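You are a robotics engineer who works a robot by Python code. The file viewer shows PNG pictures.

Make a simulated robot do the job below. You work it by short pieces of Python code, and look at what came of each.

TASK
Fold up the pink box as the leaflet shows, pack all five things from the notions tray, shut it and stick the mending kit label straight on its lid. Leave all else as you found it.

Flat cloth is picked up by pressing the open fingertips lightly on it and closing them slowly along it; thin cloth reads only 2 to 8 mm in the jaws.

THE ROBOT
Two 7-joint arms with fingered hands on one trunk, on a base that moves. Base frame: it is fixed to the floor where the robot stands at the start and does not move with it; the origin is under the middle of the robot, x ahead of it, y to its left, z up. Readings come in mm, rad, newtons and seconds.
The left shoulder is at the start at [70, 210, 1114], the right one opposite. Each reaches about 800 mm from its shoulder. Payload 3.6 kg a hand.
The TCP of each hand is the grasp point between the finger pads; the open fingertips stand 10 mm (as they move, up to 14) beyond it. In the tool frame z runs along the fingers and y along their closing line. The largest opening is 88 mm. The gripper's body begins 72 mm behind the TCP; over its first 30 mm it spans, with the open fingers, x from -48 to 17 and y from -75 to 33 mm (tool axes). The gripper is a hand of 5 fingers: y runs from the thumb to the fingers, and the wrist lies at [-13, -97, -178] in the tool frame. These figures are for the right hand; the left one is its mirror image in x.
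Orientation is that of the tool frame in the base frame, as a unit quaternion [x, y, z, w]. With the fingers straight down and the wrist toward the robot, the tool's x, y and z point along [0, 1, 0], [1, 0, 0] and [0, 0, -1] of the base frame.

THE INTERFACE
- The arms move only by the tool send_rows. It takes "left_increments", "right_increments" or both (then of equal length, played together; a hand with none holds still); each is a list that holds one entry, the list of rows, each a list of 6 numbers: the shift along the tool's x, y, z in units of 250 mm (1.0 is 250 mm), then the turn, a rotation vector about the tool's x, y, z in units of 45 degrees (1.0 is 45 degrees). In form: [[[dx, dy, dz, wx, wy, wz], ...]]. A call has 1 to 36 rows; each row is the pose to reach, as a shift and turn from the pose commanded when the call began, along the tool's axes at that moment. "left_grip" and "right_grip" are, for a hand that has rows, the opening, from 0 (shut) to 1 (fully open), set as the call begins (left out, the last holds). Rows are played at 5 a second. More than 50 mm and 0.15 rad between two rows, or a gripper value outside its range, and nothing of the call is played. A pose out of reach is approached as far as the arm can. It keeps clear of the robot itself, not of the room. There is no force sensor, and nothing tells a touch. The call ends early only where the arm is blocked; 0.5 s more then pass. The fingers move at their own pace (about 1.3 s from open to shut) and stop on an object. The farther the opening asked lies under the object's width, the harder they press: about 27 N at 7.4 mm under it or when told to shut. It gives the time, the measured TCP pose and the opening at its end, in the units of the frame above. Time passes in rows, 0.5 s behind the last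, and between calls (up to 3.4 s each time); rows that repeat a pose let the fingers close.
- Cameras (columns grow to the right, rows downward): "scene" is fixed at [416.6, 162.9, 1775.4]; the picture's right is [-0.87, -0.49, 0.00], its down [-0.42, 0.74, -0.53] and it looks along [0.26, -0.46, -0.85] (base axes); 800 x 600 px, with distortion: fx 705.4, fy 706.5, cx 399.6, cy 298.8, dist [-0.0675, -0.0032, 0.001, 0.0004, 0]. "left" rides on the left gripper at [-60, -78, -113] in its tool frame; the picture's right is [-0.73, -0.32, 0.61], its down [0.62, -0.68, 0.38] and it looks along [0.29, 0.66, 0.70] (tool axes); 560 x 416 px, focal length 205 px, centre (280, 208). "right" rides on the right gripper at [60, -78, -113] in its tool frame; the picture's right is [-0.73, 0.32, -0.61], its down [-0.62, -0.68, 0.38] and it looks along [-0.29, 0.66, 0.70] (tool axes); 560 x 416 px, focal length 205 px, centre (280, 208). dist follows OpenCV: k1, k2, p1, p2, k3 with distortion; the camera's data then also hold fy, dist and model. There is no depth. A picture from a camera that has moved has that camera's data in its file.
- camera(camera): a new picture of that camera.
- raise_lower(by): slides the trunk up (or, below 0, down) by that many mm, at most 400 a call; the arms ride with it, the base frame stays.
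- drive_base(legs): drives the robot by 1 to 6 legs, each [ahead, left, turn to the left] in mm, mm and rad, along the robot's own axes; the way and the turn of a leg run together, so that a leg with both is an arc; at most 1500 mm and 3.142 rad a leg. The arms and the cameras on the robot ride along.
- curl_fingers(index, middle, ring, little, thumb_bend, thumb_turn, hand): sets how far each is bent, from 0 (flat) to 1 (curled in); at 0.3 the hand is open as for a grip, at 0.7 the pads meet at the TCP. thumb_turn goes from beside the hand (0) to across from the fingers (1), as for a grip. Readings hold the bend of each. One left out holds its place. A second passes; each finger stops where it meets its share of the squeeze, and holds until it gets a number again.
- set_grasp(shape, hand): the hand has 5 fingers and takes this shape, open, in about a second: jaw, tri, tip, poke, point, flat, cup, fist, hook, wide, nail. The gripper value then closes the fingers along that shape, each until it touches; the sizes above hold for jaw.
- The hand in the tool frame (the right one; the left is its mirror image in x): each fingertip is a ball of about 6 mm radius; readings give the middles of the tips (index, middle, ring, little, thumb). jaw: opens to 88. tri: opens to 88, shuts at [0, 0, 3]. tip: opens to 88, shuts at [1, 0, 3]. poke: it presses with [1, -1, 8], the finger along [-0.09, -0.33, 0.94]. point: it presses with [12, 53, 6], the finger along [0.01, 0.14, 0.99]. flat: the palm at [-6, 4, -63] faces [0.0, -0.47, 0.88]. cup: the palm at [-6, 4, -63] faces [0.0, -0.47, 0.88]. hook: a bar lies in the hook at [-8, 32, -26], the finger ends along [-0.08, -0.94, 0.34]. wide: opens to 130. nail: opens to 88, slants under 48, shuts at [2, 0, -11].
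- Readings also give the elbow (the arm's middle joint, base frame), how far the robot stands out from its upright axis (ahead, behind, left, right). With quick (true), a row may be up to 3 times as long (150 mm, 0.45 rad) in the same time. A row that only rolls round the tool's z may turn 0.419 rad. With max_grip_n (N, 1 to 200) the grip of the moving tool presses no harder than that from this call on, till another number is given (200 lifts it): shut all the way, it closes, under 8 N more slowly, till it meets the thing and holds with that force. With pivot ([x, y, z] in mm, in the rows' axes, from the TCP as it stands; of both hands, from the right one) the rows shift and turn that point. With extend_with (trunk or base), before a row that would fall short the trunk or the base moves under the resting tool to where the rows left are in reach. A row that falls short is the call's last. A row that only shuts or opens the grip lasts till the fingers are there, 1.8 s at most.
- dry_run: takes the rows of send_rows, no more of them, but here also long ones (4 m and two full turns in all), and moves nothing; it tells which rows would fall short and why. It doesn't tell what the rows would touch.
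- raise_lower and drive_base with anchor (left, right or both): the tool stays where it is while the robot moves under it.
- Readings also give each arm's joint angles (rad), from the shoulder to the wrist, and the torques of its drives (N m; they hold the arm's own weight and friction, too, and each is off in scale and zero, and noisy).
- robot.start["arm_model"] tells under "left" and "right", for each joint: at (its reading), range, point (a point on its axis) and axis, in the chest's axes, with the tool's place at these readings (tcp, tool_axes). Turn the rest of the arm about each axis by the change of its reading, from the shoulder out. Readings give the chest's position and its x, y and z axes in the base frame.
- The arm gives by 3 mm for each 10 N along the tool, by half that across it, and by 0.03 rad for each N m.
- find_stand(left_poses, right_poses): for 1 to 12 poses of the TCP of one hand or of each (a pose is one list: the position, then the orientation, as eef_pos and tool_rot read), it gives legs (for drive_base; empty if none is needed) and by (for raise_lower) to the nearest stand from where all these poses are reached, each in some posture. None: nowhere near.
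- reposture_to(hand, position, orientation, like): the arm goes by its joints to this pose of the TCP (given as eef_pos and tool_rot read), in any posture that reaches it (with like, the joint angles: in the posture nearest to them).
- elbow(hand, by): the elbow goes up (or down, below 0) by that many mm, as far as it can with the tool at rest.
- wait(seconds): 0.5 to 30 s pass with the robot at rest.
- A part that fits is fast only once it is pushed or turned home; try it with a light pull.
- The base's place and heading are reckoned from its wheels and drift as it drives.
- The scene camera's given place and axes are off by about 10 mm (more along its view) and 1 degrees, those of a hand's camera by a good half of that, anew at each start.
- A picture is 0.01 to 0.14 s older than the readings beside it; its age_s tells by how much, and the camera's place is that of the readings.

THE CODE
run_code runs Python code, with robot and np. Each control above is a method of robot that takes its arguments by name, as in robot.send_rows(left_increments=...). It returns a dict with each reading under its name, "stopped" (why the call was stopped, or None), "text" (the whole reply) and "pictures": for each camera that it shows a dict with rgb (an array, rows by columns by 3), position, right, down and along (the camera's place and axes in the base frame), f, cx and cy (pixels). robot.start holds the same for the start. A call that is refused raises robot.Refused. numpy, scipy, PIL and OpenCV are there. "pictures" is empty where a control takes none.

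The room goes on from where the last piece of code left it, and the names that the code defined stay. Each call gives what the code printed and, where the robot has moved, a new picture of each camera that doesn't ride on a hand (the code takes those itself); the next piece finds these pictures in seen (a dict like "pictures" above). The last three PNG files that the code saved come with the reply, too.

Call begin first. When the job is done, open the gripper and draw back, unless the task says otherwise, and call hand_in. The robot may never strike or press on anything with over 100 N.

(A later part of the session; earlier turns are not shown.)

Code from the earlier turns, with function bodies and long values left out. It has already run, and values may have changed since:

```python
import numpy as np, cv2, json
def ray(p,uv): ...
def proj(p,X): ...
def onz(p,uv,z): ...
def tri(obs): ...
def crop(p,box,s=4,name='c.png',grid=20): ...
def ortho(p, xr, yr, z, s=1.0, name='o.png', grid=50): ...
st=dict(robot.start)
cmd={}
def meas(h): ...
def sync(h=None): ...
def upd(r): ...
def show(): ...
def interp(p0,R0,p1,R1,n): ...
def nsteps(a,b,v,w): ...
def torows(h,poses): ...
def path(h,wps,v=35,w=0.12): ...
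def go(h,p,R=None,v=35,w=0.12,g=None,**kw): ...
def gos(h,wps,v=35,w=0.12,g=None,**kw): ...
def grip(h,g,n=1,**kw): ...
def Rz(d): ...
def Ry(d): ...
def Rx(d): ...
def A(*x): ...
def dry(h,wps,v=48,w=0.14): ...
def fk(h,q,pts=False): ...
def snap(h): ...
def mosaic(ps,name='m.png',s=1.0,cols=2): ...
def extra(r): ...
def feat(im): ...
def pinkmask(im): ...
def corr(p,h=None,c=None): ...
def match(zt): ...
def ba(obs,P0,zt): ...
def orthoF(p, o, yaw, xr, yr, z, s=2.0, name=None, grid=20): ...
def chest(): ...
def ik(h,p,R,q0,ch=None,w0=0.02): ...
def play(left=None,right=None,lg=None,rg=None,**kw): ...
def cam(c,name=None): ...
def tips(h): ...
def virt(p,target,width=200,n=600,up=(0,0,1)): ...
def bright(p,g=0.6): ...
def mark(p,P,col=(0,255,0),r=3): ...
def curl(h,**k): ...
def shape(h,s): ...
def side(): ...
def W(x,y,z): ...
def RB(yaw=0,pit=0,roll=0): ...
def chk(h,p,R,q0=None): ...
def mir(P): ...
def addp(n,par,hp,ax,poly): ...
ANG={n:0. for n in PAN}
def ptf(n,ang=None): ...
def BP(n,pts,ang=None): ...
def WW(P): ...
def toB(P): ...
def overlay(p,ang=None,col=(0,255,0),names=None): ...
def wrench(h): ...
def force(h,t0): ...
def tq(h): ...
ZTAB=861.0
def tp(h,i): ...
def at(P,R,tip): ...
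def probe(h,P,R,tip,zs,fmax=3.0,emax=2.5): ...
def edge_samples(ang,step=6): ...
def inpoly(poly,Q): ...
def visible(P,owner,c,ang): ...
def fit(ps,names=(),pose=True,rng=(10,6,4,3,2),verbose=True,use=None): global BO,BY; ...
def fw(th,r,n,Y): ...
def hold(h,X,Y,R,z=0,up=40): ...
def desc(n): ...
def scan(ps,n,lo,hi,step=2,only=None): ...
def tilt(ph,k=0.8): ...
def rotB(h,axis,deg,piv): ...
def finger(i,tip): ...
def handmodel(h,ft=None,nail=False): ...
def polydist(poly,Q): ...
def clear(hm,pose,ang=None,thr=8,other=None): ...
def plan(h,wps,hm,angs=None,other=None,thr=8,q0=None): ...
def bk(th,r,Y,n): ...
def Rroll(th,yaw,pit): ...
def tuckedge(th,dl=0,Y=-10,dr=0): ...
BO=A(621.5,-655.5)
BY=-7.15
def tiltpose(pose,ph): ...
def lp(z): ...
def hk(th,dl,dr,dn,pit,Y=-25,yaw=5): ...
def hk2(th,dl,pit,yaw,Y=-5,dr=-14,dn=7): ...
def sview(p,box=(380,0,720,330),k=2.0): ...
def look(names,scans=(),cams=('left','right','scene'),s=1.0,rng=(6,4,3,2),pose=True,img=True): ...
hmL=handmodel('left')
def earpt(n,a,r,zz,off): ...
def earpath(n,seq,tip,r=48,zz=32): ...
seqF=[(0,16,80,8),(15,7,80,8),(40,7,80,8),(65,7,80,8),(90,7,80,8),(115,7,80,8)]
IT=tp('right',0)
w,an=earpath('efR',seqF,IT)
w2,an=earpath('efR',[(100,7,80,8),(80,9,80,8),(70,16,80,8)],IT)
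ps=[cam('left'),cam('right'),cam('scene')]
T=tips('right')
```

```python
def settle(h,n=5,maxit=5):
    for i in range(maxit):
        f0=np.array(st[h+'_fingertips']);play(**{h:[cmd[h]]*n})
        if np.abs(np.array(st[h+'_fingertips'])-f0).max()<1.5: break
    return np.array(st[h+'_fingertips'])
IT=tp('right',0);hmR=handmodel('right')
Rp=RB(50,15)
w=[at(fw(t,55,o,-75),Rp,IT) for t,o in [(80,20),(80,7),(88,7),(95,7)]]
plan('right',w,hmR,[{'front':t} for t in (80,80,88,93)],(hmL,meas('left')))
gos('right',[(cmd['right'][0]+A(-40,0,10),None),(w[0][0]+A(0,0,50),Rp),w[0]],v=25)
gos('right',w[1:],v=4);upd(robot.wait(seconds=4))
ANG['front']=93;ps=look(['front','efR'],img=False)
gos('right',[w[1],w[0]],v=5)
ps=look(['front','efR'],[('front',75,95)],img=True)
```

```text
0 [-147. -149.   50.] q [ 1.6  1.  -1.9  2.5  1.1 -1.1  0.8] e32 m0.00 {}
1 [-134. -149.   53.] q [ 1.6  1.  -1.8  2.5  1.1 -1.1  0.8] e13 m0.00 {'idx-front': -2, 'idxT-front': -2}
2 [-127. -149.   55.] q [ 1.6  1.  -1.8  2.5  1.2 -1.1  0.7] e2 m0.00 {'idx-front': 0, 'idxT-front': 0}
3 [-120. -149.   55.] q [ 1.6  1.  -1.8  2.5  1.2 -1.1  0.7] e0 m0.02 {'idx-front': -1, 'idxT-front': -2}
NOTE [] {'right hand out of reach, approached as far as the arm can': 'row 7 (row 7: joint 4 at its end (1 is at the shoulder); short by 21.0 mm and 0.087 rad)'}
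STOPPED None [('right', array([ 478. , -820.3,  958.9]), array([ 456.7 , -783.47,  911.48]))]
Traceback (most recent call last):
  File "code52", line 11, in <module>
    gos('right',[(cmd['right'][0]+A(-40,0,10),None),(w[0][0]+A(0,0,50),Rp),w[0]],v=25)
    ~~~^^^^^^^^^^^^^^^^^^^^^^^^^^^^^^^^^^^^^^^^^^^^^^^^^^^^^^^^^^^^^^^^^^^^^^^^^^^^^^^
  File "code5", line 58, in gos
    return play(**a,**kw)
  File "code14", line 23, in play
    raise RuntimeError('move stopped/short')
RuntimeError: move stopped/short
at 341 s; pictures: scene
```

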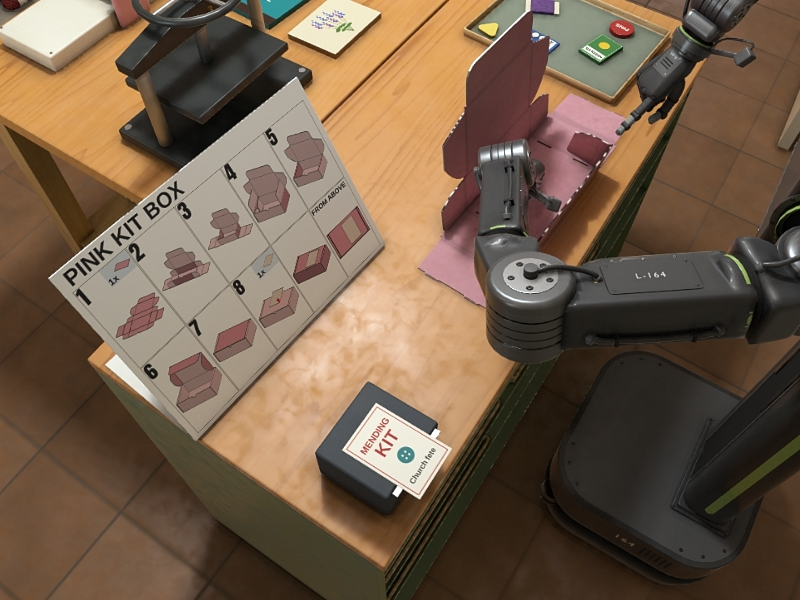

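```python
def plan(h,wps,hm,angs=None,other=None,thr=8,q0=None,quiet=False):
    q=np.array(q0 if q0 is not None else st[h+'_joint angles']);ok=True
    for i,w in enumerate(wps):
        q,e,m,el=ik(h,w[0],w[1],q)
        ang=dict(ANG)
        if angs: ang.update(angs[i])
        if e>2: ok=False
        if not quiet or e>2: print(i,toB(w[0]).round(0),'q',q.round(1),'e%.0f m%.2f'%(e,m),clear(hm,w,ang,thr,other))
    return ok
Rp=RB(68,25)
w=[at(fw(t,55,o,-75),Rp,IT) for t,o in [(80,20),(80,7),(88,7),(95,7)]]
assert plan('right',w,hmR,[{'front':t} for t in (80,80,88,93)],(hmL,meas('left')))
gos('right',[(w[0][0]+A(0,0,50),Rp),w[0]],v=25)
gos('right',w[1:],v=4);upd(robot.wait(seconds=4))
ANG['front']=93;ps=look(['front','efR'],img=False)
gos('right',[w[1],w[0]],v=5)
ps=look(['front','efR'],[('front',75,95)],img=True)
```

```text
0 [-121. -159.   66.] q [ 1.9  0.9 -2.   2.4  1.5 -1.1  0.3] e0 m0.11 {}
1 [-109. -159.   68.] q [ 1.8  0.9 -1.9  2.4  1.5 -1.1  0.3] e0 m0.16 {'idx-front': -4, 'idxT-front': -4}
2 [-101. -159.   70.] q [ 1.8  0.9 -1.9  2.3  1.5 -1.1  0.3] e0 m0.19 {'idx-front': -2, 'idxT-front': -2}
3 [ -94. -159.   70.] q [ 1.8  0.9 -1.9  2.3  1.5 -1.1  0.2] e0 m0.21 {'idx-front': -2, 'idxT-front': -2}
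fit BO [ 620.67 -653.62] BY -6.94 {'front': 92.1, 'efR': 91.6} n [86, 87, 261] med 0.46
scan front 93.0 score 17.1 median 7.9
fit BO [ 620.84 -653.46] BY -6.75 {'front': 92.9, 'efR': 89.9} n [97, 87, 309] med 0.49
at 355 s; pictures: scene, m.png
```

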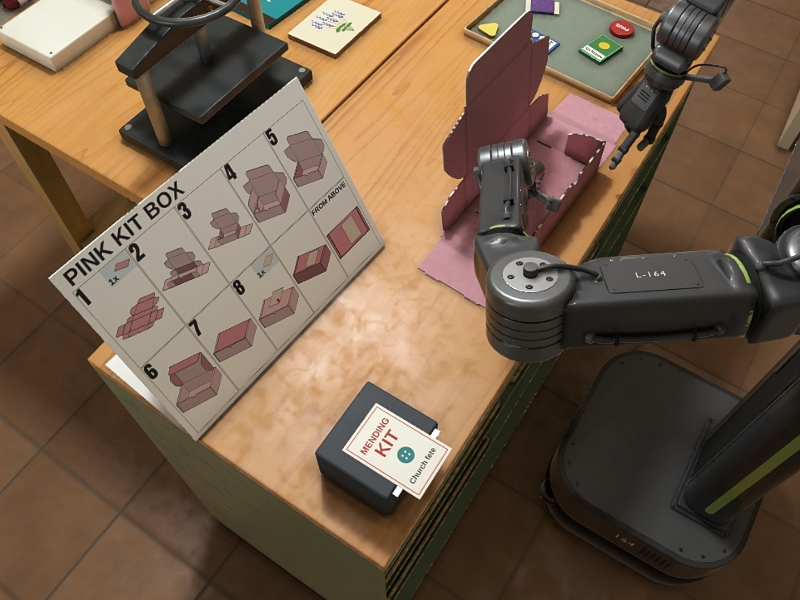

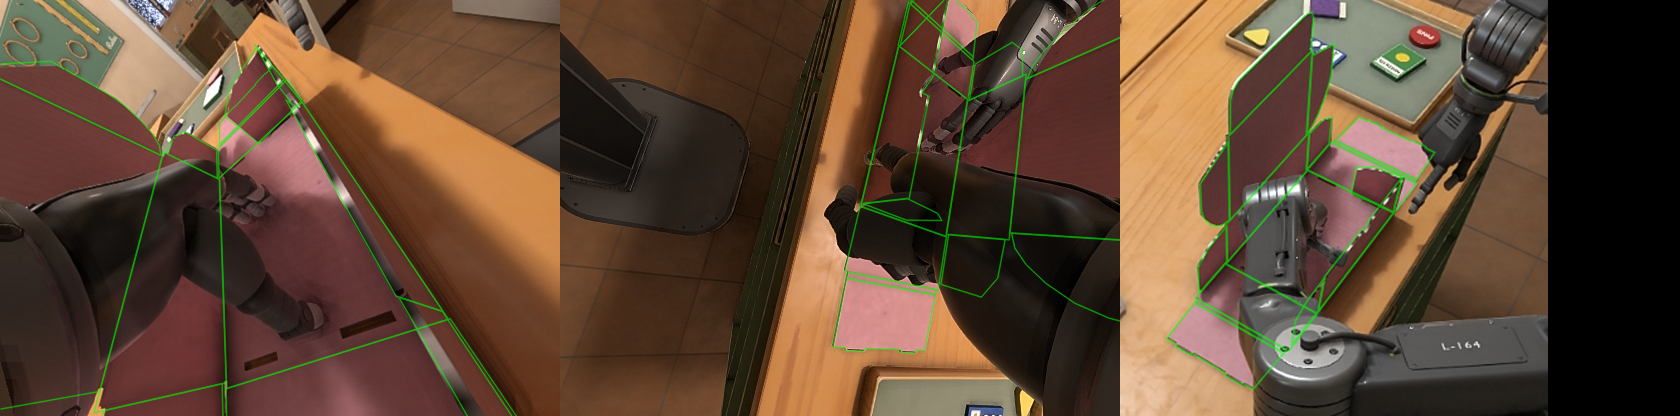

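```python
gos('right',[(cmd['right'][0]+A(0,-10,70),None),(W(-50,-200,220),RB(30,10))],v=30)
gos('left',[(cmd['left'][0]+A(0,0,25),None),(W(-5,45,110),None),(W(-5,200,120),RB(-85,0))],v=25)
shape('left','flat');shape('right','hook');curl('right',thumb_bend=0.3,thumb_turn=0.0,little=0.0)
print(settle('left'));print(settle('right'));ML=tp('left',1);IT=tp('right',0)
hmL=handmodel('left');hmR=handmodel('right')
def lp(z): return at(W(-3,72,z),RB(-88,-13),ML)
w=[at(W(-3,130,60),RB(-88,-13),ML),lp(25),lp(10)]
assert plan('left',w,hmL,thr=5)
print(clear(hmL,lp(8),{**ANG,'back':126,'lid':15},thr=10))
gos('left',w,v=20);go('left',*lp(-2),v=4)
seq3=[(84,0,4,22,-5,30,25),(84,0,4,22,-5,-14,25),(84,0,4,22),(95,6,4,28),(108,12,5,34),(117,14,8,36),(124,15,10,38)]
wps3=[hk2(*s) for s in seq3]
print(plan('right',wps3,hmR,[{'back':s[0],'lid':s[1],'tuck':s[1]*.3} for s in seq3],(hmL,meas('left')),thr=6))
```

```text
[[-10.9  81.8 -20.1]
 [  8.6  89.4 -15. ]
 [ 27.2  82.1 -19.7]
 [ 46.8  64.9 -31.7]
 [-35.1  46.9 -38.9]]
[[  6.7  27.9 -14.5]
 [ -8.5  30.2  -8.1]
 [-23.6  27.1 -13. ]
 [-45.5  63.2 -29.1]
 [ 91.4 -24.2 -67.4]]
0 [-15. 213.  25.] q [ 1.1  1.2 -1.3  1.7  2.2 -1.1 -1.3] e0 m0.33 {}
1 [-15. 155. -10.] q [ 1.   1.  -1.3  1.7  2.1 -1.  -1.2] e0 m0.43 {}
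2 [-15. 155. -25.] q [ 0.9  1.  -1.2  1.7  2.  -1.  -1.2] e0 m0.44 {'ringT-base': 4, 'idxT-base': 5, 'midT-base': 2, 'midT-table': 4}
{'ringT-base': 2, 'midT-base': 0, 'mid-base': 9, 'ring-base': 10, 'idxT-base': 3, 'litT-back': 6, 'lit-back': 6, 'litT-ebL': 6, 'lit-ebL': 1, 'palm-ebL': 2, 'ringT-table': 5, 'idxT-table': 5, 'midT-table': 2}
0 [101. -22. 281.] q [ 2.2  0.4 -1.9  1.5  1.7 -1.1  0.8] e0 m0.27 {}
1 [ 96. -22. 238.] q [ 2.1  0.4 -1.9  1.6  1.6 -1.1  0.9] e0 m0.32 {}
2 [ 78. -22. 240.] q [ 2.1  0.4 -1.9  1.7  1.6 -1.1  0.9] e0 m0.30 {'idxT-tuck': 0}
3 [ 11. -24. 239.] q [ 2.2  0.5 -1.8  1.9  1.6 -1.1  1. ] e0 m0.31 {'idxT-tuck': 0}
4 [-61. -27. 217.] q [ 2.2  0.6 -1.8  2.2  1.6 -1.1  1.1] e0 m0.31 {'idxT-tuck': 0, 'midT-tuck': 5}
5 [-100.  -28.  194.] q [ 2.2  0.6 -1.8  2.3  1.6 -1.1  1.2] e0 m0.20 {'idxT-tuck': 0, 'midT-tuck': 2}
6 [-125.  -29.  173.] q [ 2.2  0.5 -1.8  2.4  1.5 -1.1  1.3] e0 m0.13 {'idxT-tuck': 0, 'midT-tuck': 1}
True
at 377 s; pictures: scene
```

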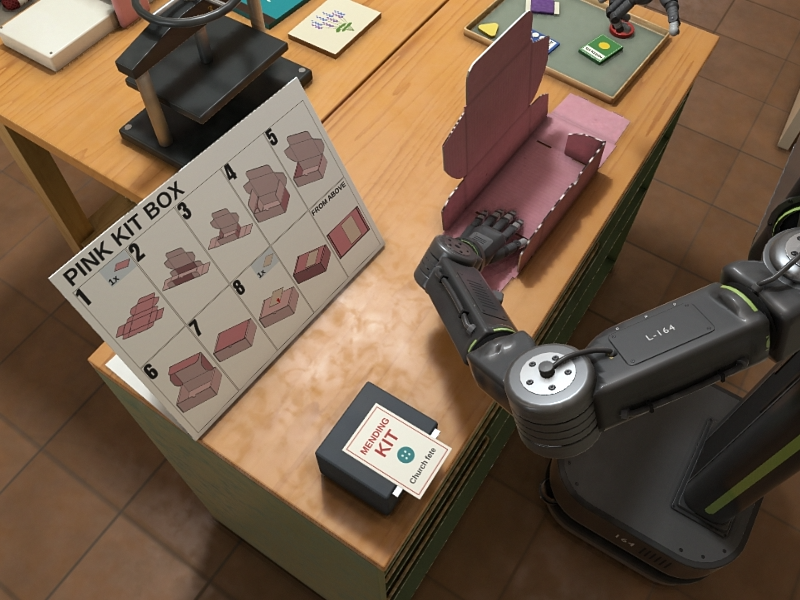

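```python
gos('right',[(W(-40,-150,300),RB(25,5)),(W(101,-22,300),RB(22,4)),wps3[0],wps3[1]],v=25)
gos('right',wps3[2:],v=12,w=0.05)
ANG.update(back=123,lid=15,tuck=3)
ps=look(['back','lid'],pose=False,rng=(10,6,4,3,2),img=False)
gos('right',[hk2(117,12,8,36),hk2(108,8,5,34),hk2(98,4,4,30),hk2(90,0,4,25),hk2(85,0,4,22)],v=12)
p=cmd['right'][0];gos('right',[(p+A(0,0,55),None),(W(-40,-170,310),RB(25,15)),(W(-40,-200,200),RB(35,10))],v=25)
ANG.update(back=90,lid=0,tuck=0)
ps=look(['back','lid','tuck','front','efR'],[('back',80,100)],rng=(6,4,3,2))
```

```text
fit BO [ 620.84 -653.46] BY -6.75 {'back': 128.5, 'lid': 9.7} n [62, 154, 218] med 0.50
scan back 96.0 score 25.8 median 13.2
fit BO [ 620.35 -654.79] BY -6.85 {'back': 94.8, 'lid': 0.4, 'tuck': 2.9, 'front': 89.1, 'efR': 92.4} n [69, 111, 288] med 0.41
at 395 s; pictures: scene, m.png
```

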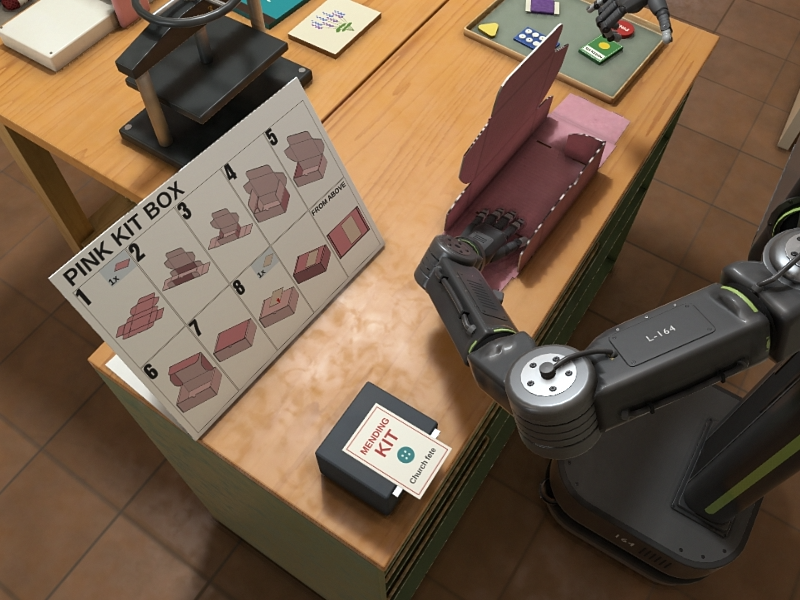

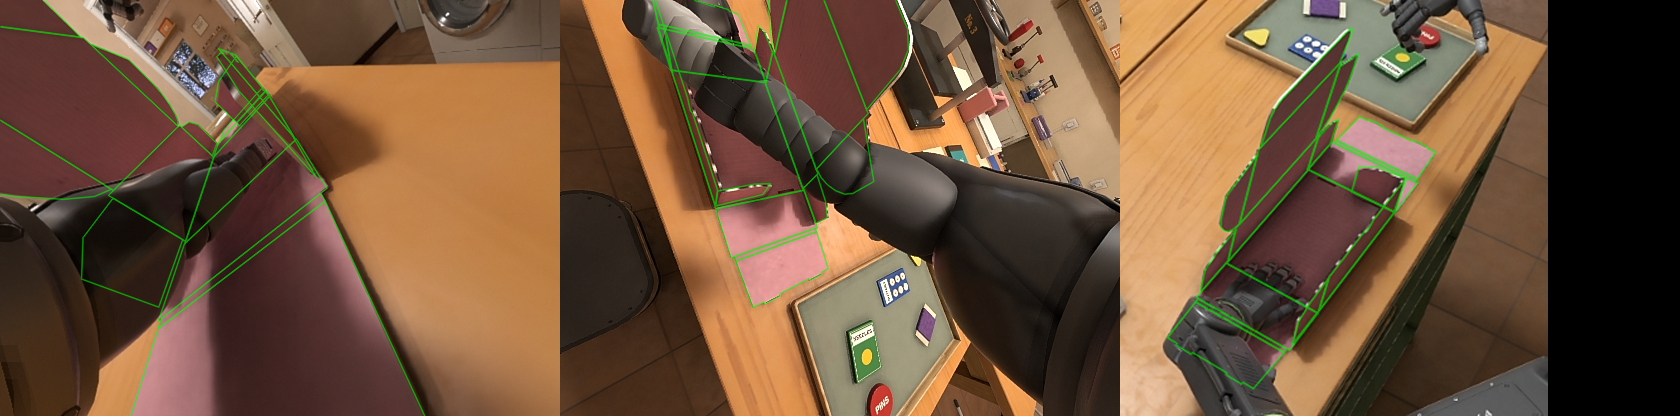

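```python
shape('right','point');curl('right',index=0.0);print(settle('right'));IT=tp('right',0);hmR=handmodel('right')
def lidpt(ab,r,Y,off):
    t=np.radians(ab);return W(69.3+r*np.cos(t)-off*np.sin(t),Y,1.5+r*np.sin(t)+off*np.cos(t))
Rp=RB(40,0)
w=[at(lidpt(a_,185,-30,o),Rp,IT) for a_,o in [(95,30),(95,7),(86,7),(77,7),(80,7),(88,30)]]
assert plan('right',w,hmR,[{'back':t} for t in (95,95,86,77,80,86)],(hmL,meas('left')))
gos('right',w[:1],v=25);gos('right',w[1:],v=8)
gos('right',[(W(-40,-220,150),RB(70,10))])
gos('left',[lp(25),at(W(0,130,45),RB(-88,-13),ML),(W(-5,200,120),RB(-85,0))],v=20)
shape('left','jaw');grip('left',1.0,5);settle('left');hmL=handmodel('left')
ANG.update(back=84,lid=-3)
ps=look(['back','lid','tuck','front','efR'],[('back',74,96)],rng=(6,4,3,2),img=False)
gos('left',[(W(-8,45,110),RB(-82,-0.5))],v=25)
hold('left',-8,45,RB(-82,-0.5),z=3,up=60)
seqB=[(0,18,80,18),(15,7,80,18),(40,7,78,18),(65,7,75,18),(90,7,72,18),(105,7,70,18),(118,7,68,18)]
w,an=earpath('ebR',seqB,IT,r=44,zz=30);print(plan('right',w,hmR,an,(hmL,meas('left'))))
```

```text
[[  7.6  57.9  -2.2]
 [ -8.1  -6.  -47.9]
 [-21.4  -7.7 -53.1]
 [-30.7  -9.1 -53.3]
 [ 16.3  25.7 -21.8]]
0 [-16. -73. 181.] q [ 2.   0.8 -1.8  2.2  1.4 -1.   0.9] e0 m0.30 {}
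1 [  7. -73. 183.] q [ 2.   0.8 -1.8  2.1  1.4 -1.   0.8] e0 m0.38 {'idx-lid': -2, 'idxT-lid': -2, 'lit-tuck': -9, 'mid-tuck': 0, 'idx-tuck': -2, 'palm-tuck': -13, 'ring-tuck': -8, 'idxT-tuck': -1}
2 [ 36. -73. 184.] q [ 1.9  0.8 -1.7  2.   1.4 -1.   0.7] e0 m0.40 {'idx-lid': 0, 'idxT-lid': -1, 'lit-tuck': -2, 'idx-tuck': 1, 'palm-tuck': -1, 'ring-tuck': 4, 'idxT-tuck': 1}
3 [ 65. -73. 181.] q [ 1.9  0.7 -1.7  1.9  1.5 -1.   0.6] e0 m0.41 {'idx-lid': 2, 'idxT-lid': -1, 'idx-tuck': 3, 'idxT-tuck': 3}
4 [ 55. -73. 183.] q [ 1.9  0.7 -1.7  1.9  1.5 -1.   0.6] e0 m0.40 {'idx-lid': 2, 'idxT-lid': -1, 'lit-tuck': 5, 'idx-tuck': 2, 'idxT-tuck': 2, 'palm-tuck': 6}
5 [  6. -73. 185.] q [ 1.9  0.8 -1.7  2.1  1.4 -1.   0.8] e0 m0.37 {}
scan back 82.0 score 27.9 median 11.0
fit BO [ 620.98 -655.09] BY -6.99 {'back': 81.7, 'lid': -3.0, 'tuck': 4.3, 'front': 90.0, 'efR': 91.6} n [261, 212, 338] med 0.49
0 [  89. -205.   44.] q [ 1.6  0.8 -1.8  1.5  1.8 -1.1 -0.7] e0 m0.30 {'thT-ebR': -3, 'idx-ebR': 5, 'idx-dustR': 0, 'palm-dustR': 0}
1 [  67. -206.   48.] q [ 1.6  0.8 -1.8  1.6  1.8 -1.1 -0.6] e0 m0.30 {'thT-ebR': 0, 'idx-ebR': -6, 'idxT-ebR': -3, 'mid-dustR': 2, 'ring-dustR': 7, 'palm-dustR': 1}
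2 [  47. -199.   50.] q [ 1.6  0.9 -1.8  1.7  1.8 -1.1 -0.5] e0 m0.31 {'thT-ebR': 4, 'idx-ebR': -6, 'idxT-ebR': -5, 'ring-dustR': 3, 'lit-dustR': 4, 'palm-dustR': -1}
3 [  30. -186.   52.] q [ 1.6  0.9 -1.8  1.8  1.7 -1.1 -0.4] e0 m0.32 {'idx-ebR': -7, 'idxT-ebR': -5, 'lit-dustR': 2, 'palm-dustR': 4}
4 [  20. -167.   53.] q [ 1.6  0.9 -1.8  1.9  1.6 -1.1 -0.2] e0 m0.33 {'idx-ebR': -6, 'idxT-ebR': -5}
5 [  18. -155.   53.] q [ 1.6  0.8 -1.8  1.9  1.6 -1.1 -0.2] e0 m0.34 {'idx-ebR': -5, 'idxT-ebR': -4}
6 [  18. -145.   53.] q [ 1.6  0.8 -1.8  1.9  1.6 -1.1 -0.1] e0 m0.34 {'idx-ebR': -4, 'idxT-ebR': -4}
True
at 419 s; pictures: scene
```

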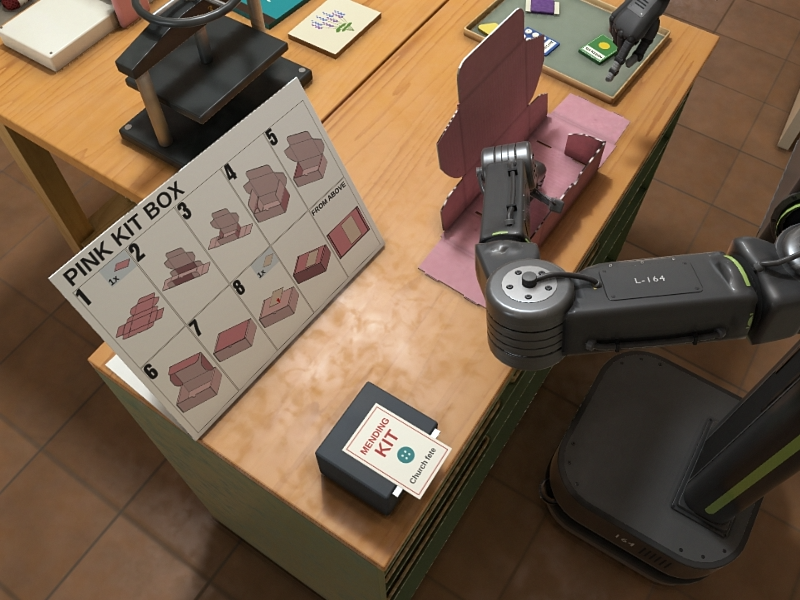

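```python
FN=['index','middle','ring','little','thumb_bend','thumb_turn']
def curl_to(h,maxit=5,**k):
    for i in range(maxit):
        f0=np.array(st[h+'_fingertips']);curl(h,**k)
        b=dict(zip(FN,st[h+'_bend']))
        if i>0 and np.abs(np.array(st[h+'_fingertips'])-f0).max()<1.5: break
    f=settle(h);print(h,f.tolist(),st[h+'_bend']);return f
print(st['right_fingertips'],st['right_bend'])
curl_to('right',index=0.0);IT=tp('right',0);hmR=handmodel('right')
for pit in [12,20]:
    seqB=[(0,18,84,pit),(15,7,84,pit),(40,7,82,pit),(65,7,80,pit),(90,7,78,pit),(105,7,76,pit),(118,7,75,pit)]
    w,an=earpath('ebR',seqB,IT,r=44,zz=30);print(plan('right',w,hmR,an,(hmL,meas('left'))))
```

```text
[[7.6, 57.9, -2.2], [-8.1, -6.0, -47.9], [-21.4, -7.7, -53.1], [-30.7, -9.1, -53.3], [16.3, 25.7, -21.8]] [0.22, 1.0, 1.0, 0.98, 1.0, 0.86]
right [[6.7, 58.1, -1.1], [-8.1, -6.0, -47.9], [-21.4, -7.7, -53.1], [-30.7, -9.1, -53.3], [16.3, 25.7, -21.8]] [0.22, 1.0, 1.0, 0.98, 1.0, 0.86]
0 [  92. -206.   40.] q [ 1.6  0.8 -1.7  1.5  1.9 -1.1 -0.9] e0 m0.32 {'thT-ebR': -2, 'idx-ebR': 4, 'idxT-ebR': 8, 'idx-dustR': 7, 'palm-dustR': 7}
1 [  70. -207.   43.] q [ 1.6  0.9 -1.7  1.6  1.9 -1.1 -0.8] e0 m0.33 {'thT-ebR': 1, 'idx-ebR': -6, 'idxT-ebR': -4, 'mid-dustR': 8}
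2 [  50. -201.   46.] q [ 1.6  0.9 -1.7  1.7  1.8 -1.1 -0.7] e0 m0.35 {'thT-ebR': 6, 'idx-ebR': -5, 'idxT-ebR': -4, 'ring-dustR': 7, 'palm-dustR': 5}
3 [  34. -187.   48.] q [ 1.6  0.9 -1.7  1.8  1.8 -1.  -0.6] e0 m0.37 {'idx-ebR': -4, 'idxT-ebR': -4, 'lit-dustR': 4, 'palm-dustR': 5}
4 [  25. -169.   49.] q [ 1.5  0.9 -1.7  1.8  1.7 -1.  -0.4] e0 m0.38 {'idx-ebR': -3, 'idxT-ebR': -3}
5 [  22. -157.   49.] q [ 1.5  0.9 -1.7  1.9  1.7 -1.  -0.4] e0 m0.39 {'idx-ebR': -2, 'idxT-ebR': -2}
6 [  24. -147.   48.] q [ 1.5  0.9 -1.7  1.9  1.6 -1.  -0.3] e0 m0.39 {'idx-ebR': -1, 'idxT-ebR': -1}
True
0 [  92. -204.   47.] q [ 1.7  0.7 -1.9  1.5  1.9 -1.1 -0.8] e0 m0.27 {'thT-ebR': -1, 'idx-ebR': 4, 'idx-dustR': -3, 'palm-dustR': -3}
1 [  70. -205.   51.] q [ 1.7  0.8 -1.8  1.6  1.8 -1.1 -0.7] e0 m0.28 {'thT-ebR': 1, 'idx-ebR': -6, 'idxT-ebR': -4, 'mid-dustR': -2, 'ring-dustR': 3, 'palm-dustR': -4}
2 [  50. -199.   53.] q [ 1.7  0.8 -1.8  1.7  1.8 -1.1 -0.6] e0 m0.29 {'thT-ebR': 4, 'idx-ebR': -7, 'idxT-ebR': -5, 'ring-dustR': -1, 'lit-dustR': -1, 'palm-dustR': -7}
3 [  34. -185.   55.] q [ 1.7  0.8 -1.8  1.8  1.7 -1.1 -0.5] e0 m0.30 {'idx-ebR': -7, 'idxT-ebR': -5, 'lit-dustR': 0, 'palm-dustR': 2}
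4 [  25. -167.   56.] q [ 1.7  0.8 -1.8  1.8  1.7 -1.1 -0.4] e0 m0.31 {'idx-ebR': -6, 'idxT-ebR': -5, 'lit-dustR': 8}
5 [  23. -155.   56.] q [ 1.7  0.8 -1.8  1.8  1.7 -1.1 -0.3] e0 m0.31 {'idx-ebR': -5, 'idxT-ebR': -4}
6 [  24. -145.   56.] q [ 1.7  0.8 -1.8  1.8  1.7 -1.1 -0.2] e0 m0.32 {'idx-ebR': -3, 'idxT-ebR': -3, 'lit-dustR': 7}
True
at 425 s; pictures: scene
```

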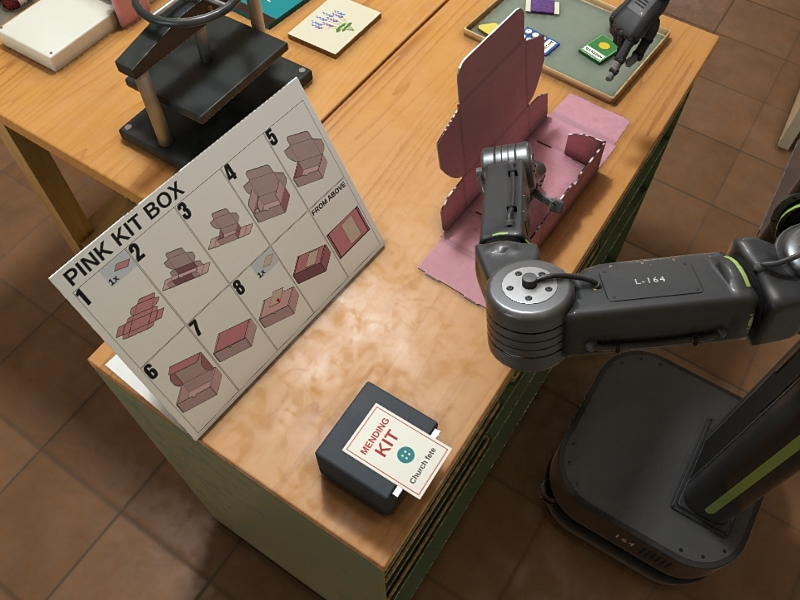

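```python
def pointer(h):
    shape(h,'jaw');grip(h,1.0,6)
    return curl_to(h,index=0.0,middle=1.0,ring=1.0,little=1.0)
pointer('right');IT=tp('right',0);hmR=handmodel('right')
for pit in [18]:
    seqB=[(0,18,84,pit),(15,7,84,pit),(40,7,82,pit),(65,7,80,pit),(90,7,78,pit),(105,7,76,pit),(118,7,75,pit)]
    w,an=earpath('ebR',seqB,IT,r=44,zz=30);print(plan('right',w,hmR,an,(hmL,meas('left'))))
```

```text
right [[7.2, 55.4, 0.1], [-7.8, -6.4, -48.2], [-20.8, -8.8, -52.1], [-31.7, -7.6, -57.5], [-0.1, -51.1, 1.1]] [0.25, 1.0, 1.0, 1.0, 0.3, 0.97]
0 [  93. -202.   46.] q [ 1.6  0.8 -1.8  1.5  1.9 -1.1 -0.8] e0 m0.29 {'idx-ebR': 4, 'idx-dustR': -3, 'palm-dustR': -3}
1 [  71. -202.   49.] q [ 1.6  0.8 -1.8  1.6  1.8 -1.1 -0.7] e0 m0.29 {'idx-ebR': -6, 'idxT-ebR': -4, 'mid-dustR': -2, 'ring-dustR': 3, 'palm-dustR': -4}
2 [  51. -196.   52.] q [ 1.6  0.9 -1.8  1.7  1.8 -1.1 -0.6] e0 m0.30 {'idx-ebR': -6, 'idxT-ebR': -4, 'ring-dustR': -1, 'lit-dustR': -1, 'palm-dustR': -7}
3 [  35. -183.   54.] q [ 1.6  0.9 -1.8  1.8  1.7 -1.1 -0.5] e0 m0.31 {'idx-ebR': -6, 'idxT-ebR': -4, 'lit-dustR': -1, 'palm-dustR': 1}
4 [  26. -165.   55.] q [ 1.6  0.8 -1.8  1.8  1.7 -1.1 -0.4] e0 m0.33 {'idx-ebR': -5, 'idxT-ebR': -4, 'lit-dustR': 7}
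5 [  24. -153.   55.] q [ 1.6  0.8 -1.8  1.8  1.7 -1.1 -0.3] e0 m0.33 {'idx-ebR': -4, 'idxT-ebR': -3}
6 [  25. -143.   55.] q [ 1.6  0.8 -1.8  1.8  1.7 -1.1 -0.3] e0 m0.34 {'idx-ebR': -3, 'idxT-ebR': -3, 'lit-dustR': 6}
True
at 441 s; pictures: scene
```

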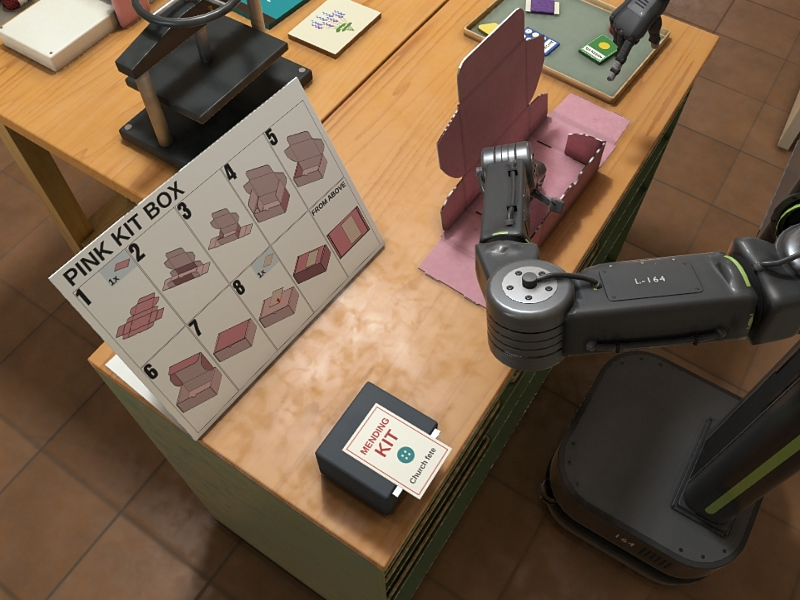

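```python
shape('right','jaw');grip('right',1.0,8);print(st['right_bend'])
curl_to('right',index=0.0)
curl_to('right',middle=0.92,ring=0.92,little=0.92)
```

```text
[0.31, 0.3, 0.3, 0.3, 0.33, 0.97]
right [[7.2, 51.0, 1.2], [-8.6, 50.5, 3.5], [-22.9, 49.3, -0.2], [-36.0, 47.5, -15.8], [-0.1, -51.1, 1.1]] [0.27, 0.3, 0.3, 0.3, 0.29, 0.97]
right [[6.1, 54.4, 0.9], [-7.9, -11.1, -37.8], [-19.8, -14.0, -40.0], [-29.1, -13.1, -44.6], [-0.1, -51.1, 1.1]] [0.26, 0.92, 0.92, 0.92, 0.3, 0.97]
at 462 s; pictures: scene
```

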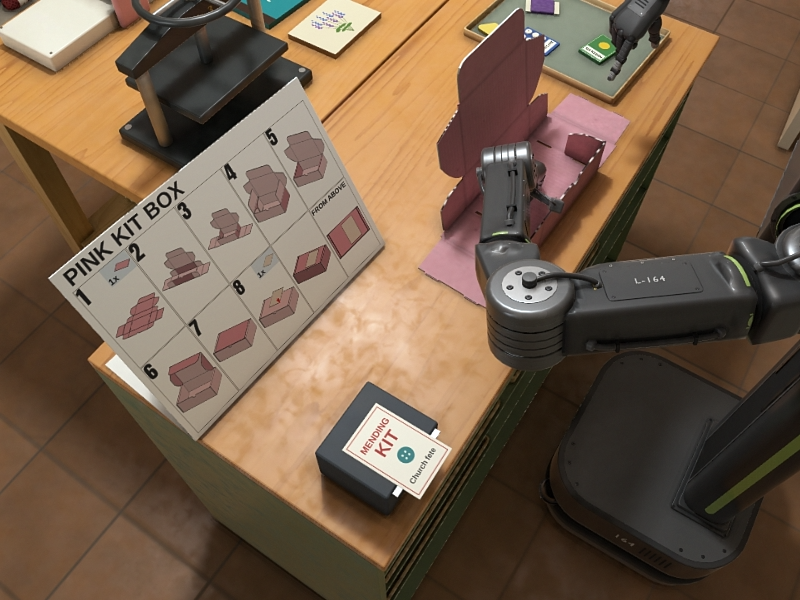

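```python
play(right=[cmd['right']]*2,max_grip_n=200)
for i in range(4):
    r=curl('right',index=0.0);print(st['right_fingertips'][0],st['right_bend'],extra(r),[k for k in r if k not in robot.start])
for i in range(3):
    play(right=[cmd['right']]*10);print(st['right_fingertips'][0],st['right_bend'])
```

```text
[8.7, 81.4, -21.0] [0.0, 0.92, 0.92, 0.92, 0.3, 0.97] [] []
[8.7, 81.4, -21.0] [0.0, 0.92, 0.92, 0.92, 0.3, 0.97] [] []
[8.7, 81.4, -21.0] [0.0, 0.92, 0.92, 0.92, 0.3, 0.97] [] []
[8.7, 81.4, -21.0] [0.0, 0.92, 0.92, 0.92, 0.3, 0.97] [] []
[8.7, 81.4, -21.0] [0.0, 0.92, 0.92, 0.92, 0.3, 0.97]
[8.7, 81.4, -21.0] [0.0, 0.92, 0.92, 0.92, 0.3, 0.97]
[8.7, 81.4, -21.0] [0.0, 0.92, 0.92, 0.92, 0.3, 0.97]
at 475 s; pictures: scene
```

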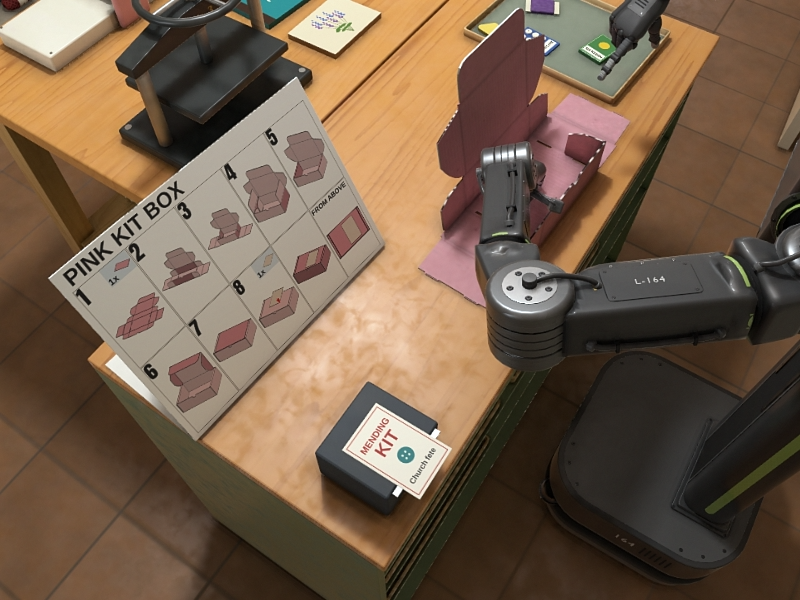

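```python
def pointer(h):
    shape(h,'jaw');grip(h,1.0,6,max_grip_n=200)
    curl(h,index=0.0);return curl_to(h,middle=0.95,ring=0.95,little=0.95)
IT=tp('right',0);hmR=handmodel('right')
pit=16
seqB=[(0,18,84,pit),(15,7,84,pit),(40,7,82,pit),(65,7,80,pit),(90,7,78,pit),(105,7,76,pit),(120,7,75,pit)]
w,an=earpath('ebR',seqB,IT,r=44,zz=30);print(plan('right',w,hmR,an,(hmL,meas('left'))))
pre=(w[0][0]+Rz(BY).apply([0,-55,35]),w[0][1]);print(clear(hmR,pre))
```

```text
0 [  91. -233.   31.] q [ 1.6  0.8 -1.8  1.5  1.9 -1.1 -0.9] e0 m0.30 {'idx-ebR': 5}
1 [  69. -234.   34.] q [ 1.6  0.9 -1.8  1.6  1.8 -1.1 -0.8] e0 m0.30 {'idx-ebR': -4, 'idxT-ebR': -3}
2 [  48. -228.   37.] q [ 1.6  1.  -1.8  1.7  1.8 -1.1 -0.7] e0 m0.32 {'idx-ebR': -2, 'idxT-ebR': -2}
3 [  31. -214.   39.] q [ 1.6  1.  -1.8  1.8  1.7 -1.1 -0.6] e0 m0.33 {'idx-ebR': -1, 'idxT-ebR': -1}
4 [  21. -196.   40.] q [ 1.6  1.  -1.7  1.8  1.7 -1.1 -0.5] e0 m0.34 {'idx-ebR': 0, 'idxT-ebR': 0}
5 [  18. -184.   40.] q [ 1.6  0.9 -1.7  1.9  1.7 -1.1 -0.4] e0 m0.35 {'idx-ebR': 0, 'idxT-ebR': 0}
6 [  19. -172.   39.] q [ 1.6  0.9 -1.7  1.9  1.6 -1.1 -0.3] e0 m0.35 {'idx-ebR': 1, 'idxT-ebR': 0}
True
{}
at 475 s; pictures: none, as the robot has not moved
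```

```python
gos('right',[(pre[0]+A(-30,0,40),pre[1]),pre,w[0]],v=20)
gos('right',w[1:],v=7);ANG['ebR']=118
ps=look(['back','ebR'],[('ebR',100,135)],img=True)
wl=w[-1];gos('right',[(wl[0]+Rz(BY).apply([-2,-22,0]),wl[1]),(wl[0]+Rz(BY).apply([-2,-50,10]),wl[1]),(wl[0]+Rz(BY).apply([-20,-60,60]),wl[1])],v=10)
ps=look(['front','back','efR','ebR'],[('ebR',60,110)],img=False)
mosaic([overlay(p) if p['h']!='scene' else sview(p,k=1.26) for p in ps],'m2.png',cols=3)
```

```text
scan ebR 114.0 score 1.4 median 1.2
fit BO [ 622.17 -646.09] BY -7.72 {'back': 93.4, 'ebR': 96.2} n [32, 19, 139] med 0.65
scan ebR 76.0 score 3.9 median 3.0
fit BO [ 622.54 -637.16] BY -9.12 {'front': 89.7, 'back': 96.3, 'efR': 88.5, 'ebR': 58.6} n [21, 27, 184] med 0.64
at 492 s; pictures: scene, m.png, m2.png
```

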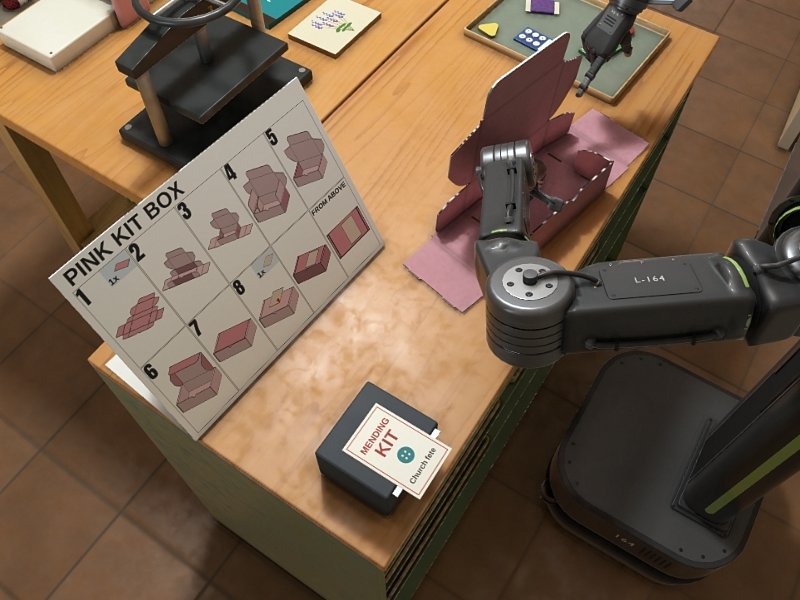

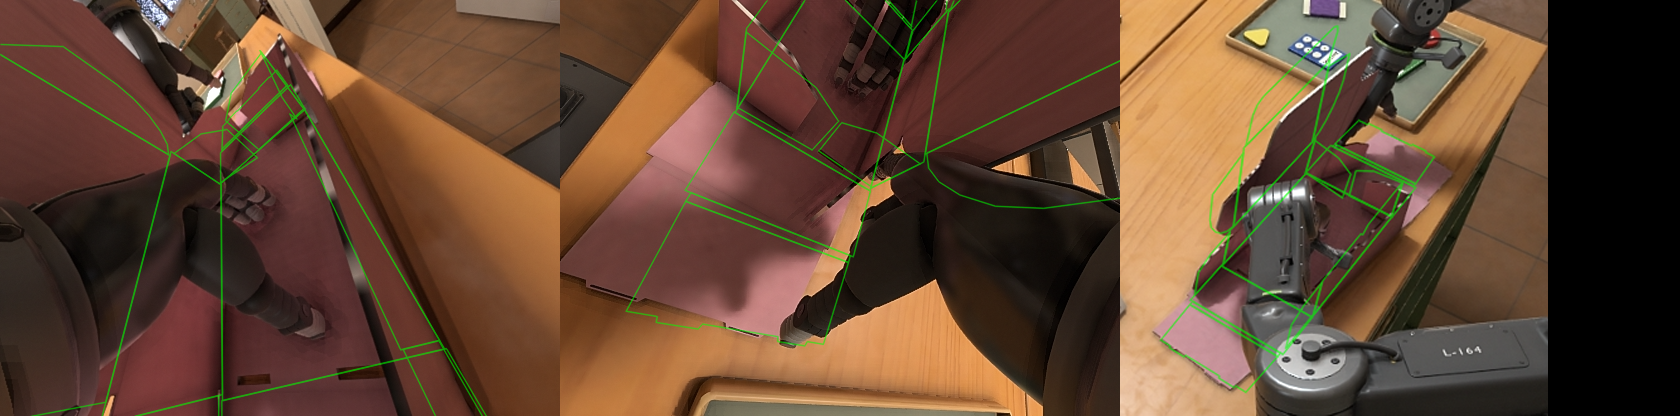

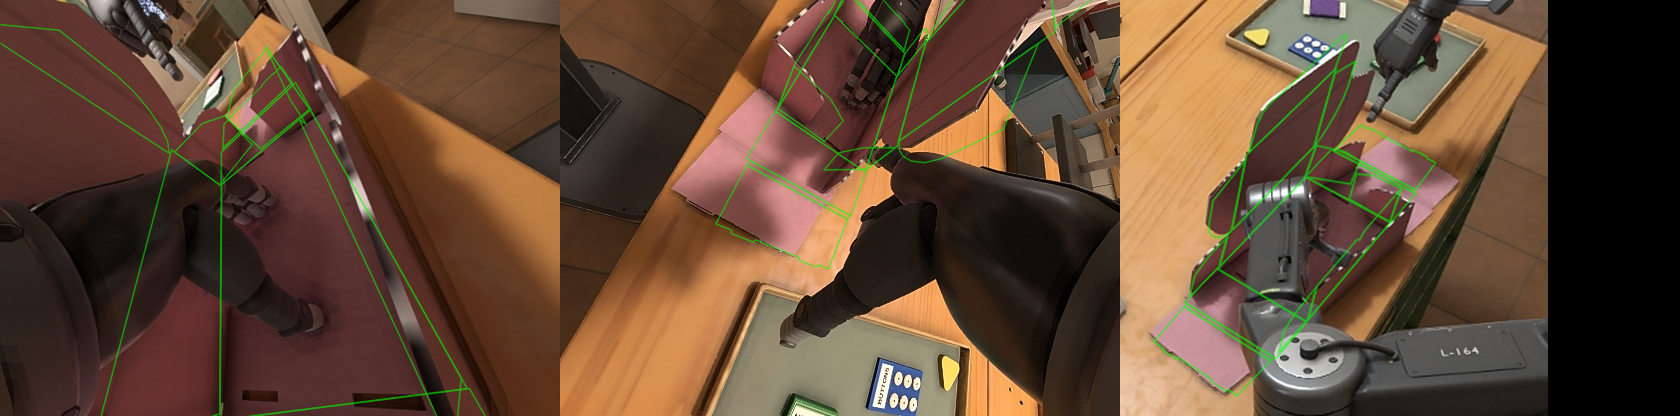

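```python
def setpose(p,pairs,z=1.5):
    global BO,BY
    Pw=np.array([onz(p,uv,ZTAB+z)[:2] for uv,b in pairs]);Pb=np.array([b for uv,b in pairs],float)
    a=Pw-Pw.mean(0);b=Pb-Pb.mean(0);th=np.arctan2((b[:,0]*a[:,1]-b[:,1]*a[:,0]).sum(),(a*b).sum())
    BY=float(np.degrees(th));BO=Pw.mean(0)-Rz(BY).apply(np.r_[Pb.mean(0),0])[:2];print(BO,BY)
s=cam('scene')
setpose(s,[((403,264),(63.5,252.5)),((463,312),(-63.5,252.5)),((594,109),(63.5,-252.5)),((647,143),(-63.5,-252.5))])
ANG.update(back=88,ebR=15,efR=90,front=90)
ps=look(['front','back','lid','efR','ebR'],[('back',75,110),('ebR',-10,70),('efR',60,110)],rng=(10,6,4,3,2));show()
```

```text
[ 606.84 -632.38] -15.760119253600594
scan back 93.0 score 21.7 median 9.3
scan ebR 8.0 score 8.6 median 4.4
scan efR 98.0 score 7.6 median 4.8
fit BO [ 607.93 -631.55] BY -15.86 {'front': 90.8, 'back': 92.4, 'lid': 0.1, 'efR': 92.8, 'ebR': 9.5} n [65, 92, 265] med 0.48
left [ 618.  -612.   872.3] err [-0.51 -2.55  8.3 ] rot [-1.1  -0.47 -0.32] w 77.4 q [ 1.5   0.74 -1.8   1.86  1.76 -0.7  -0.53]
right [ 592.3 -883.5  961.5] err [1.2  1.89 1.04] rot [ 0.03 -0.2  -0.1 ] w 118.7 q [ 2.03  1.05 -2.09  1.97  1.89 -1.04 -0.47]
at 494 s; pictures: m.png
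```

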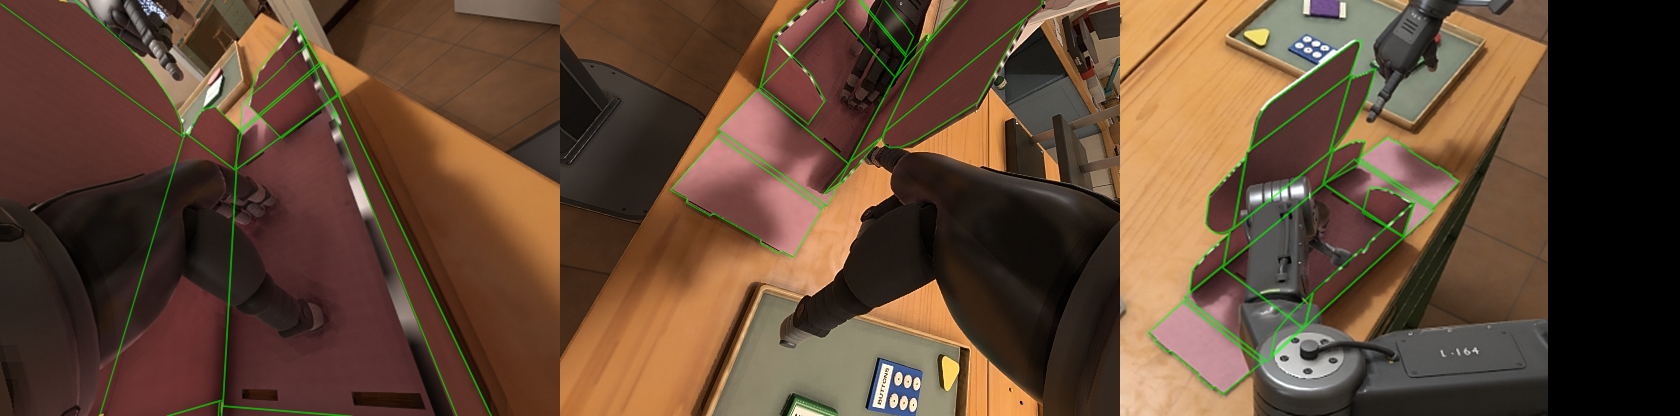

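```python
gos('left',[(cmd['left'][0]+A(0,0,20),None)],v=10);grip('left',1.0,4);hmL=handmodel('left')
print(np.array(finger(1,A(-9,50,3))))
for pit in [0,4,8]:
    print(clear(hmL,(W(9,-35,11),RB(0,pit)),{**ANG,'back':88},thr=8),chk('left',W(9,-35,11),RB(0,pit)) is None)
w=[(W(-15,20,100),RB(-60,0)),(W(-10,-20,100),RB(-20,0)),(W(-2,-35,90),RB(0,0)),(W(0,-35,25),RB(0,0))]
print(plan('left',w,hmL,None,(hmR,meas('right'))))
ANG['back']=87
pit=14
seqB=[(5,18,100,pit),(20,7,98,pit),(40,7,94,pit),(65,7,90,pit),(90,7,86,pit),(105,7,84,pit),(120,7,82,pit)]
w,an=earpath('ebR',seqB,IT,r=48,zz=20);print(plan('right',w,hmR,an,(hmL,(W(9,-35,11),RB(0,0)))))
```

```text
[[ -8.    27.   -73.  ]
 [ -8.4   42.93 -34.14]
 [ -8.7   48.22 -11.75]
 [ -9.    50.     3.  ]]
left [ 607.03 -667.68  872.  ] q [ 1.69  0.35 -2.02  2.08  0.77 -1.21  1.78] err 0.0 margin 0.20 elbow [ 546.87 -363.33 1168.76]
{'thT-base': 1, 'ringT-base': 3, 'idxT-base': 0, 'midT-base': 0, 'ringT-back': 4, 'lit-back': 6, 'midT-back': 3, 'mid-back': 4, 'idx-back': 4, 'litT-back': 6, 'ring-back': 8, 'idxT-back': 3, 'thT-table': 3, 'ringT-table': 5, 'idxT-table': 3, 'midT-table': 2} False
left [ 607.03 -667.68  872.  ] q [ 1.69  0.35 -2.    2.04  0.87 -1.19  1.71] err 0.0 margin 0.23 elbow [ 546.81 -363.66 1170.38]
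{'thT-base': 4, 'ringT-base': -1, 'idxT-base': -3, 'midT-base': -4, 'ringT-back': 4, 'lit-back': 4, 'midT-back': 3, 'mid-back': 3, 'idx-back': 3, 'litT-back': 4, 'ring-back': 7, 'idxT-back': 3, 'thT-table': 7, 'ringT-table': 2, 'idxT-table': -1, 'midT-table': -1} False
left [ 607.03 -667.68  872.  ] q [ 1.69  0.35 -1.98  2.    0.98 -1.17  1.64] err 0.0 margin 0.25 elbow [ 546.98 -365.   1171.69]
{'ringT-base': -4, 'midT-base': -7, 'thT-base': 8, 'mid-base': 7, 'idx-base': 8, 'idxT-base': -7, 'ringT-back': 4, 'lit-back': 3, 'midT-back': 3, 'mid-back': 3, 'idx-back': 2, 'litT-back': 3, 'ring-back': 6, 'idxT-back': 2, 'ringT-table': -2, 'idxT-table': -4, 'midT-table': -5} False
0 [-15.  20. 100.] q [ 1.6  0.8 -1.6  2.1  1.6 -0.9  0. ] e0 m0.43 {}
1 [-10. -20. 100.] q [ 1.8  0.6 -1.8  2.2  1.  -1.1  1.3] e0 m0.29 {}
2 [ -2. -35.  90.] q [ 2.   0.4 -2.   2.2  1.  -1.2  1.8] e0 m0.24 {}
3 [  0. -35.  25.] q [ 1.8  0.3 -2.1  2.1  0.8 -1.2  1.9] e0 m0.23 {}
True
0 [ 107. -236.   20.] q [ 1.6  0.9 -1.8  1.6  1.9 -1.1 -0.9] e0 m0.31 {}
1 [  81. -235.   21.] q [ 1.5  1.  -1.8  1.8  1.8 -1.1 -0.8] e0 m0.33 {'idx-ebR': -1, 'idxT-ebR': -1}
2 [  59. -230.   22.] q [ 1.5  1.  -1.7  1.9  1.7 -1.1 -0.7] e0 m0.36 {'idx-ebR': -1, 'idxT-ebR': -1}
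3 [  39. -216.   23.] q [ 1.5  1.  -1.7  2.   1.6 -1.  -0.5] e0 m0.38 {'idx-ebR': 0, 'idxT-ebR': 0}
4 [  25. -196.   23.] q [ 1.5  1.  -1.7  2.   1.6 -1.  -0.3] e0 m0.39 {'idx-ebR': 0, 'idxT-ebR': 0}
5 [  22. -184.   23.] q [ 1.5  1.  -1.7  2.   1.5 -1.  -0.2] e0 m0.39 {'idx-ebR': 0, 'idxT-ebR': 0, 'palm-dustR': 8}
6 [  22. -172.   23.] q [ 1.5  0.9 -1.7  2.   1.5 -1.  -0.1] e0 m0.39 {'idx-ebR': 0, 'idxT-ebR': 0, 'lit-dustR': 3, 'palm-dustR': 2}
True
at 498 s; pictures: scene
```

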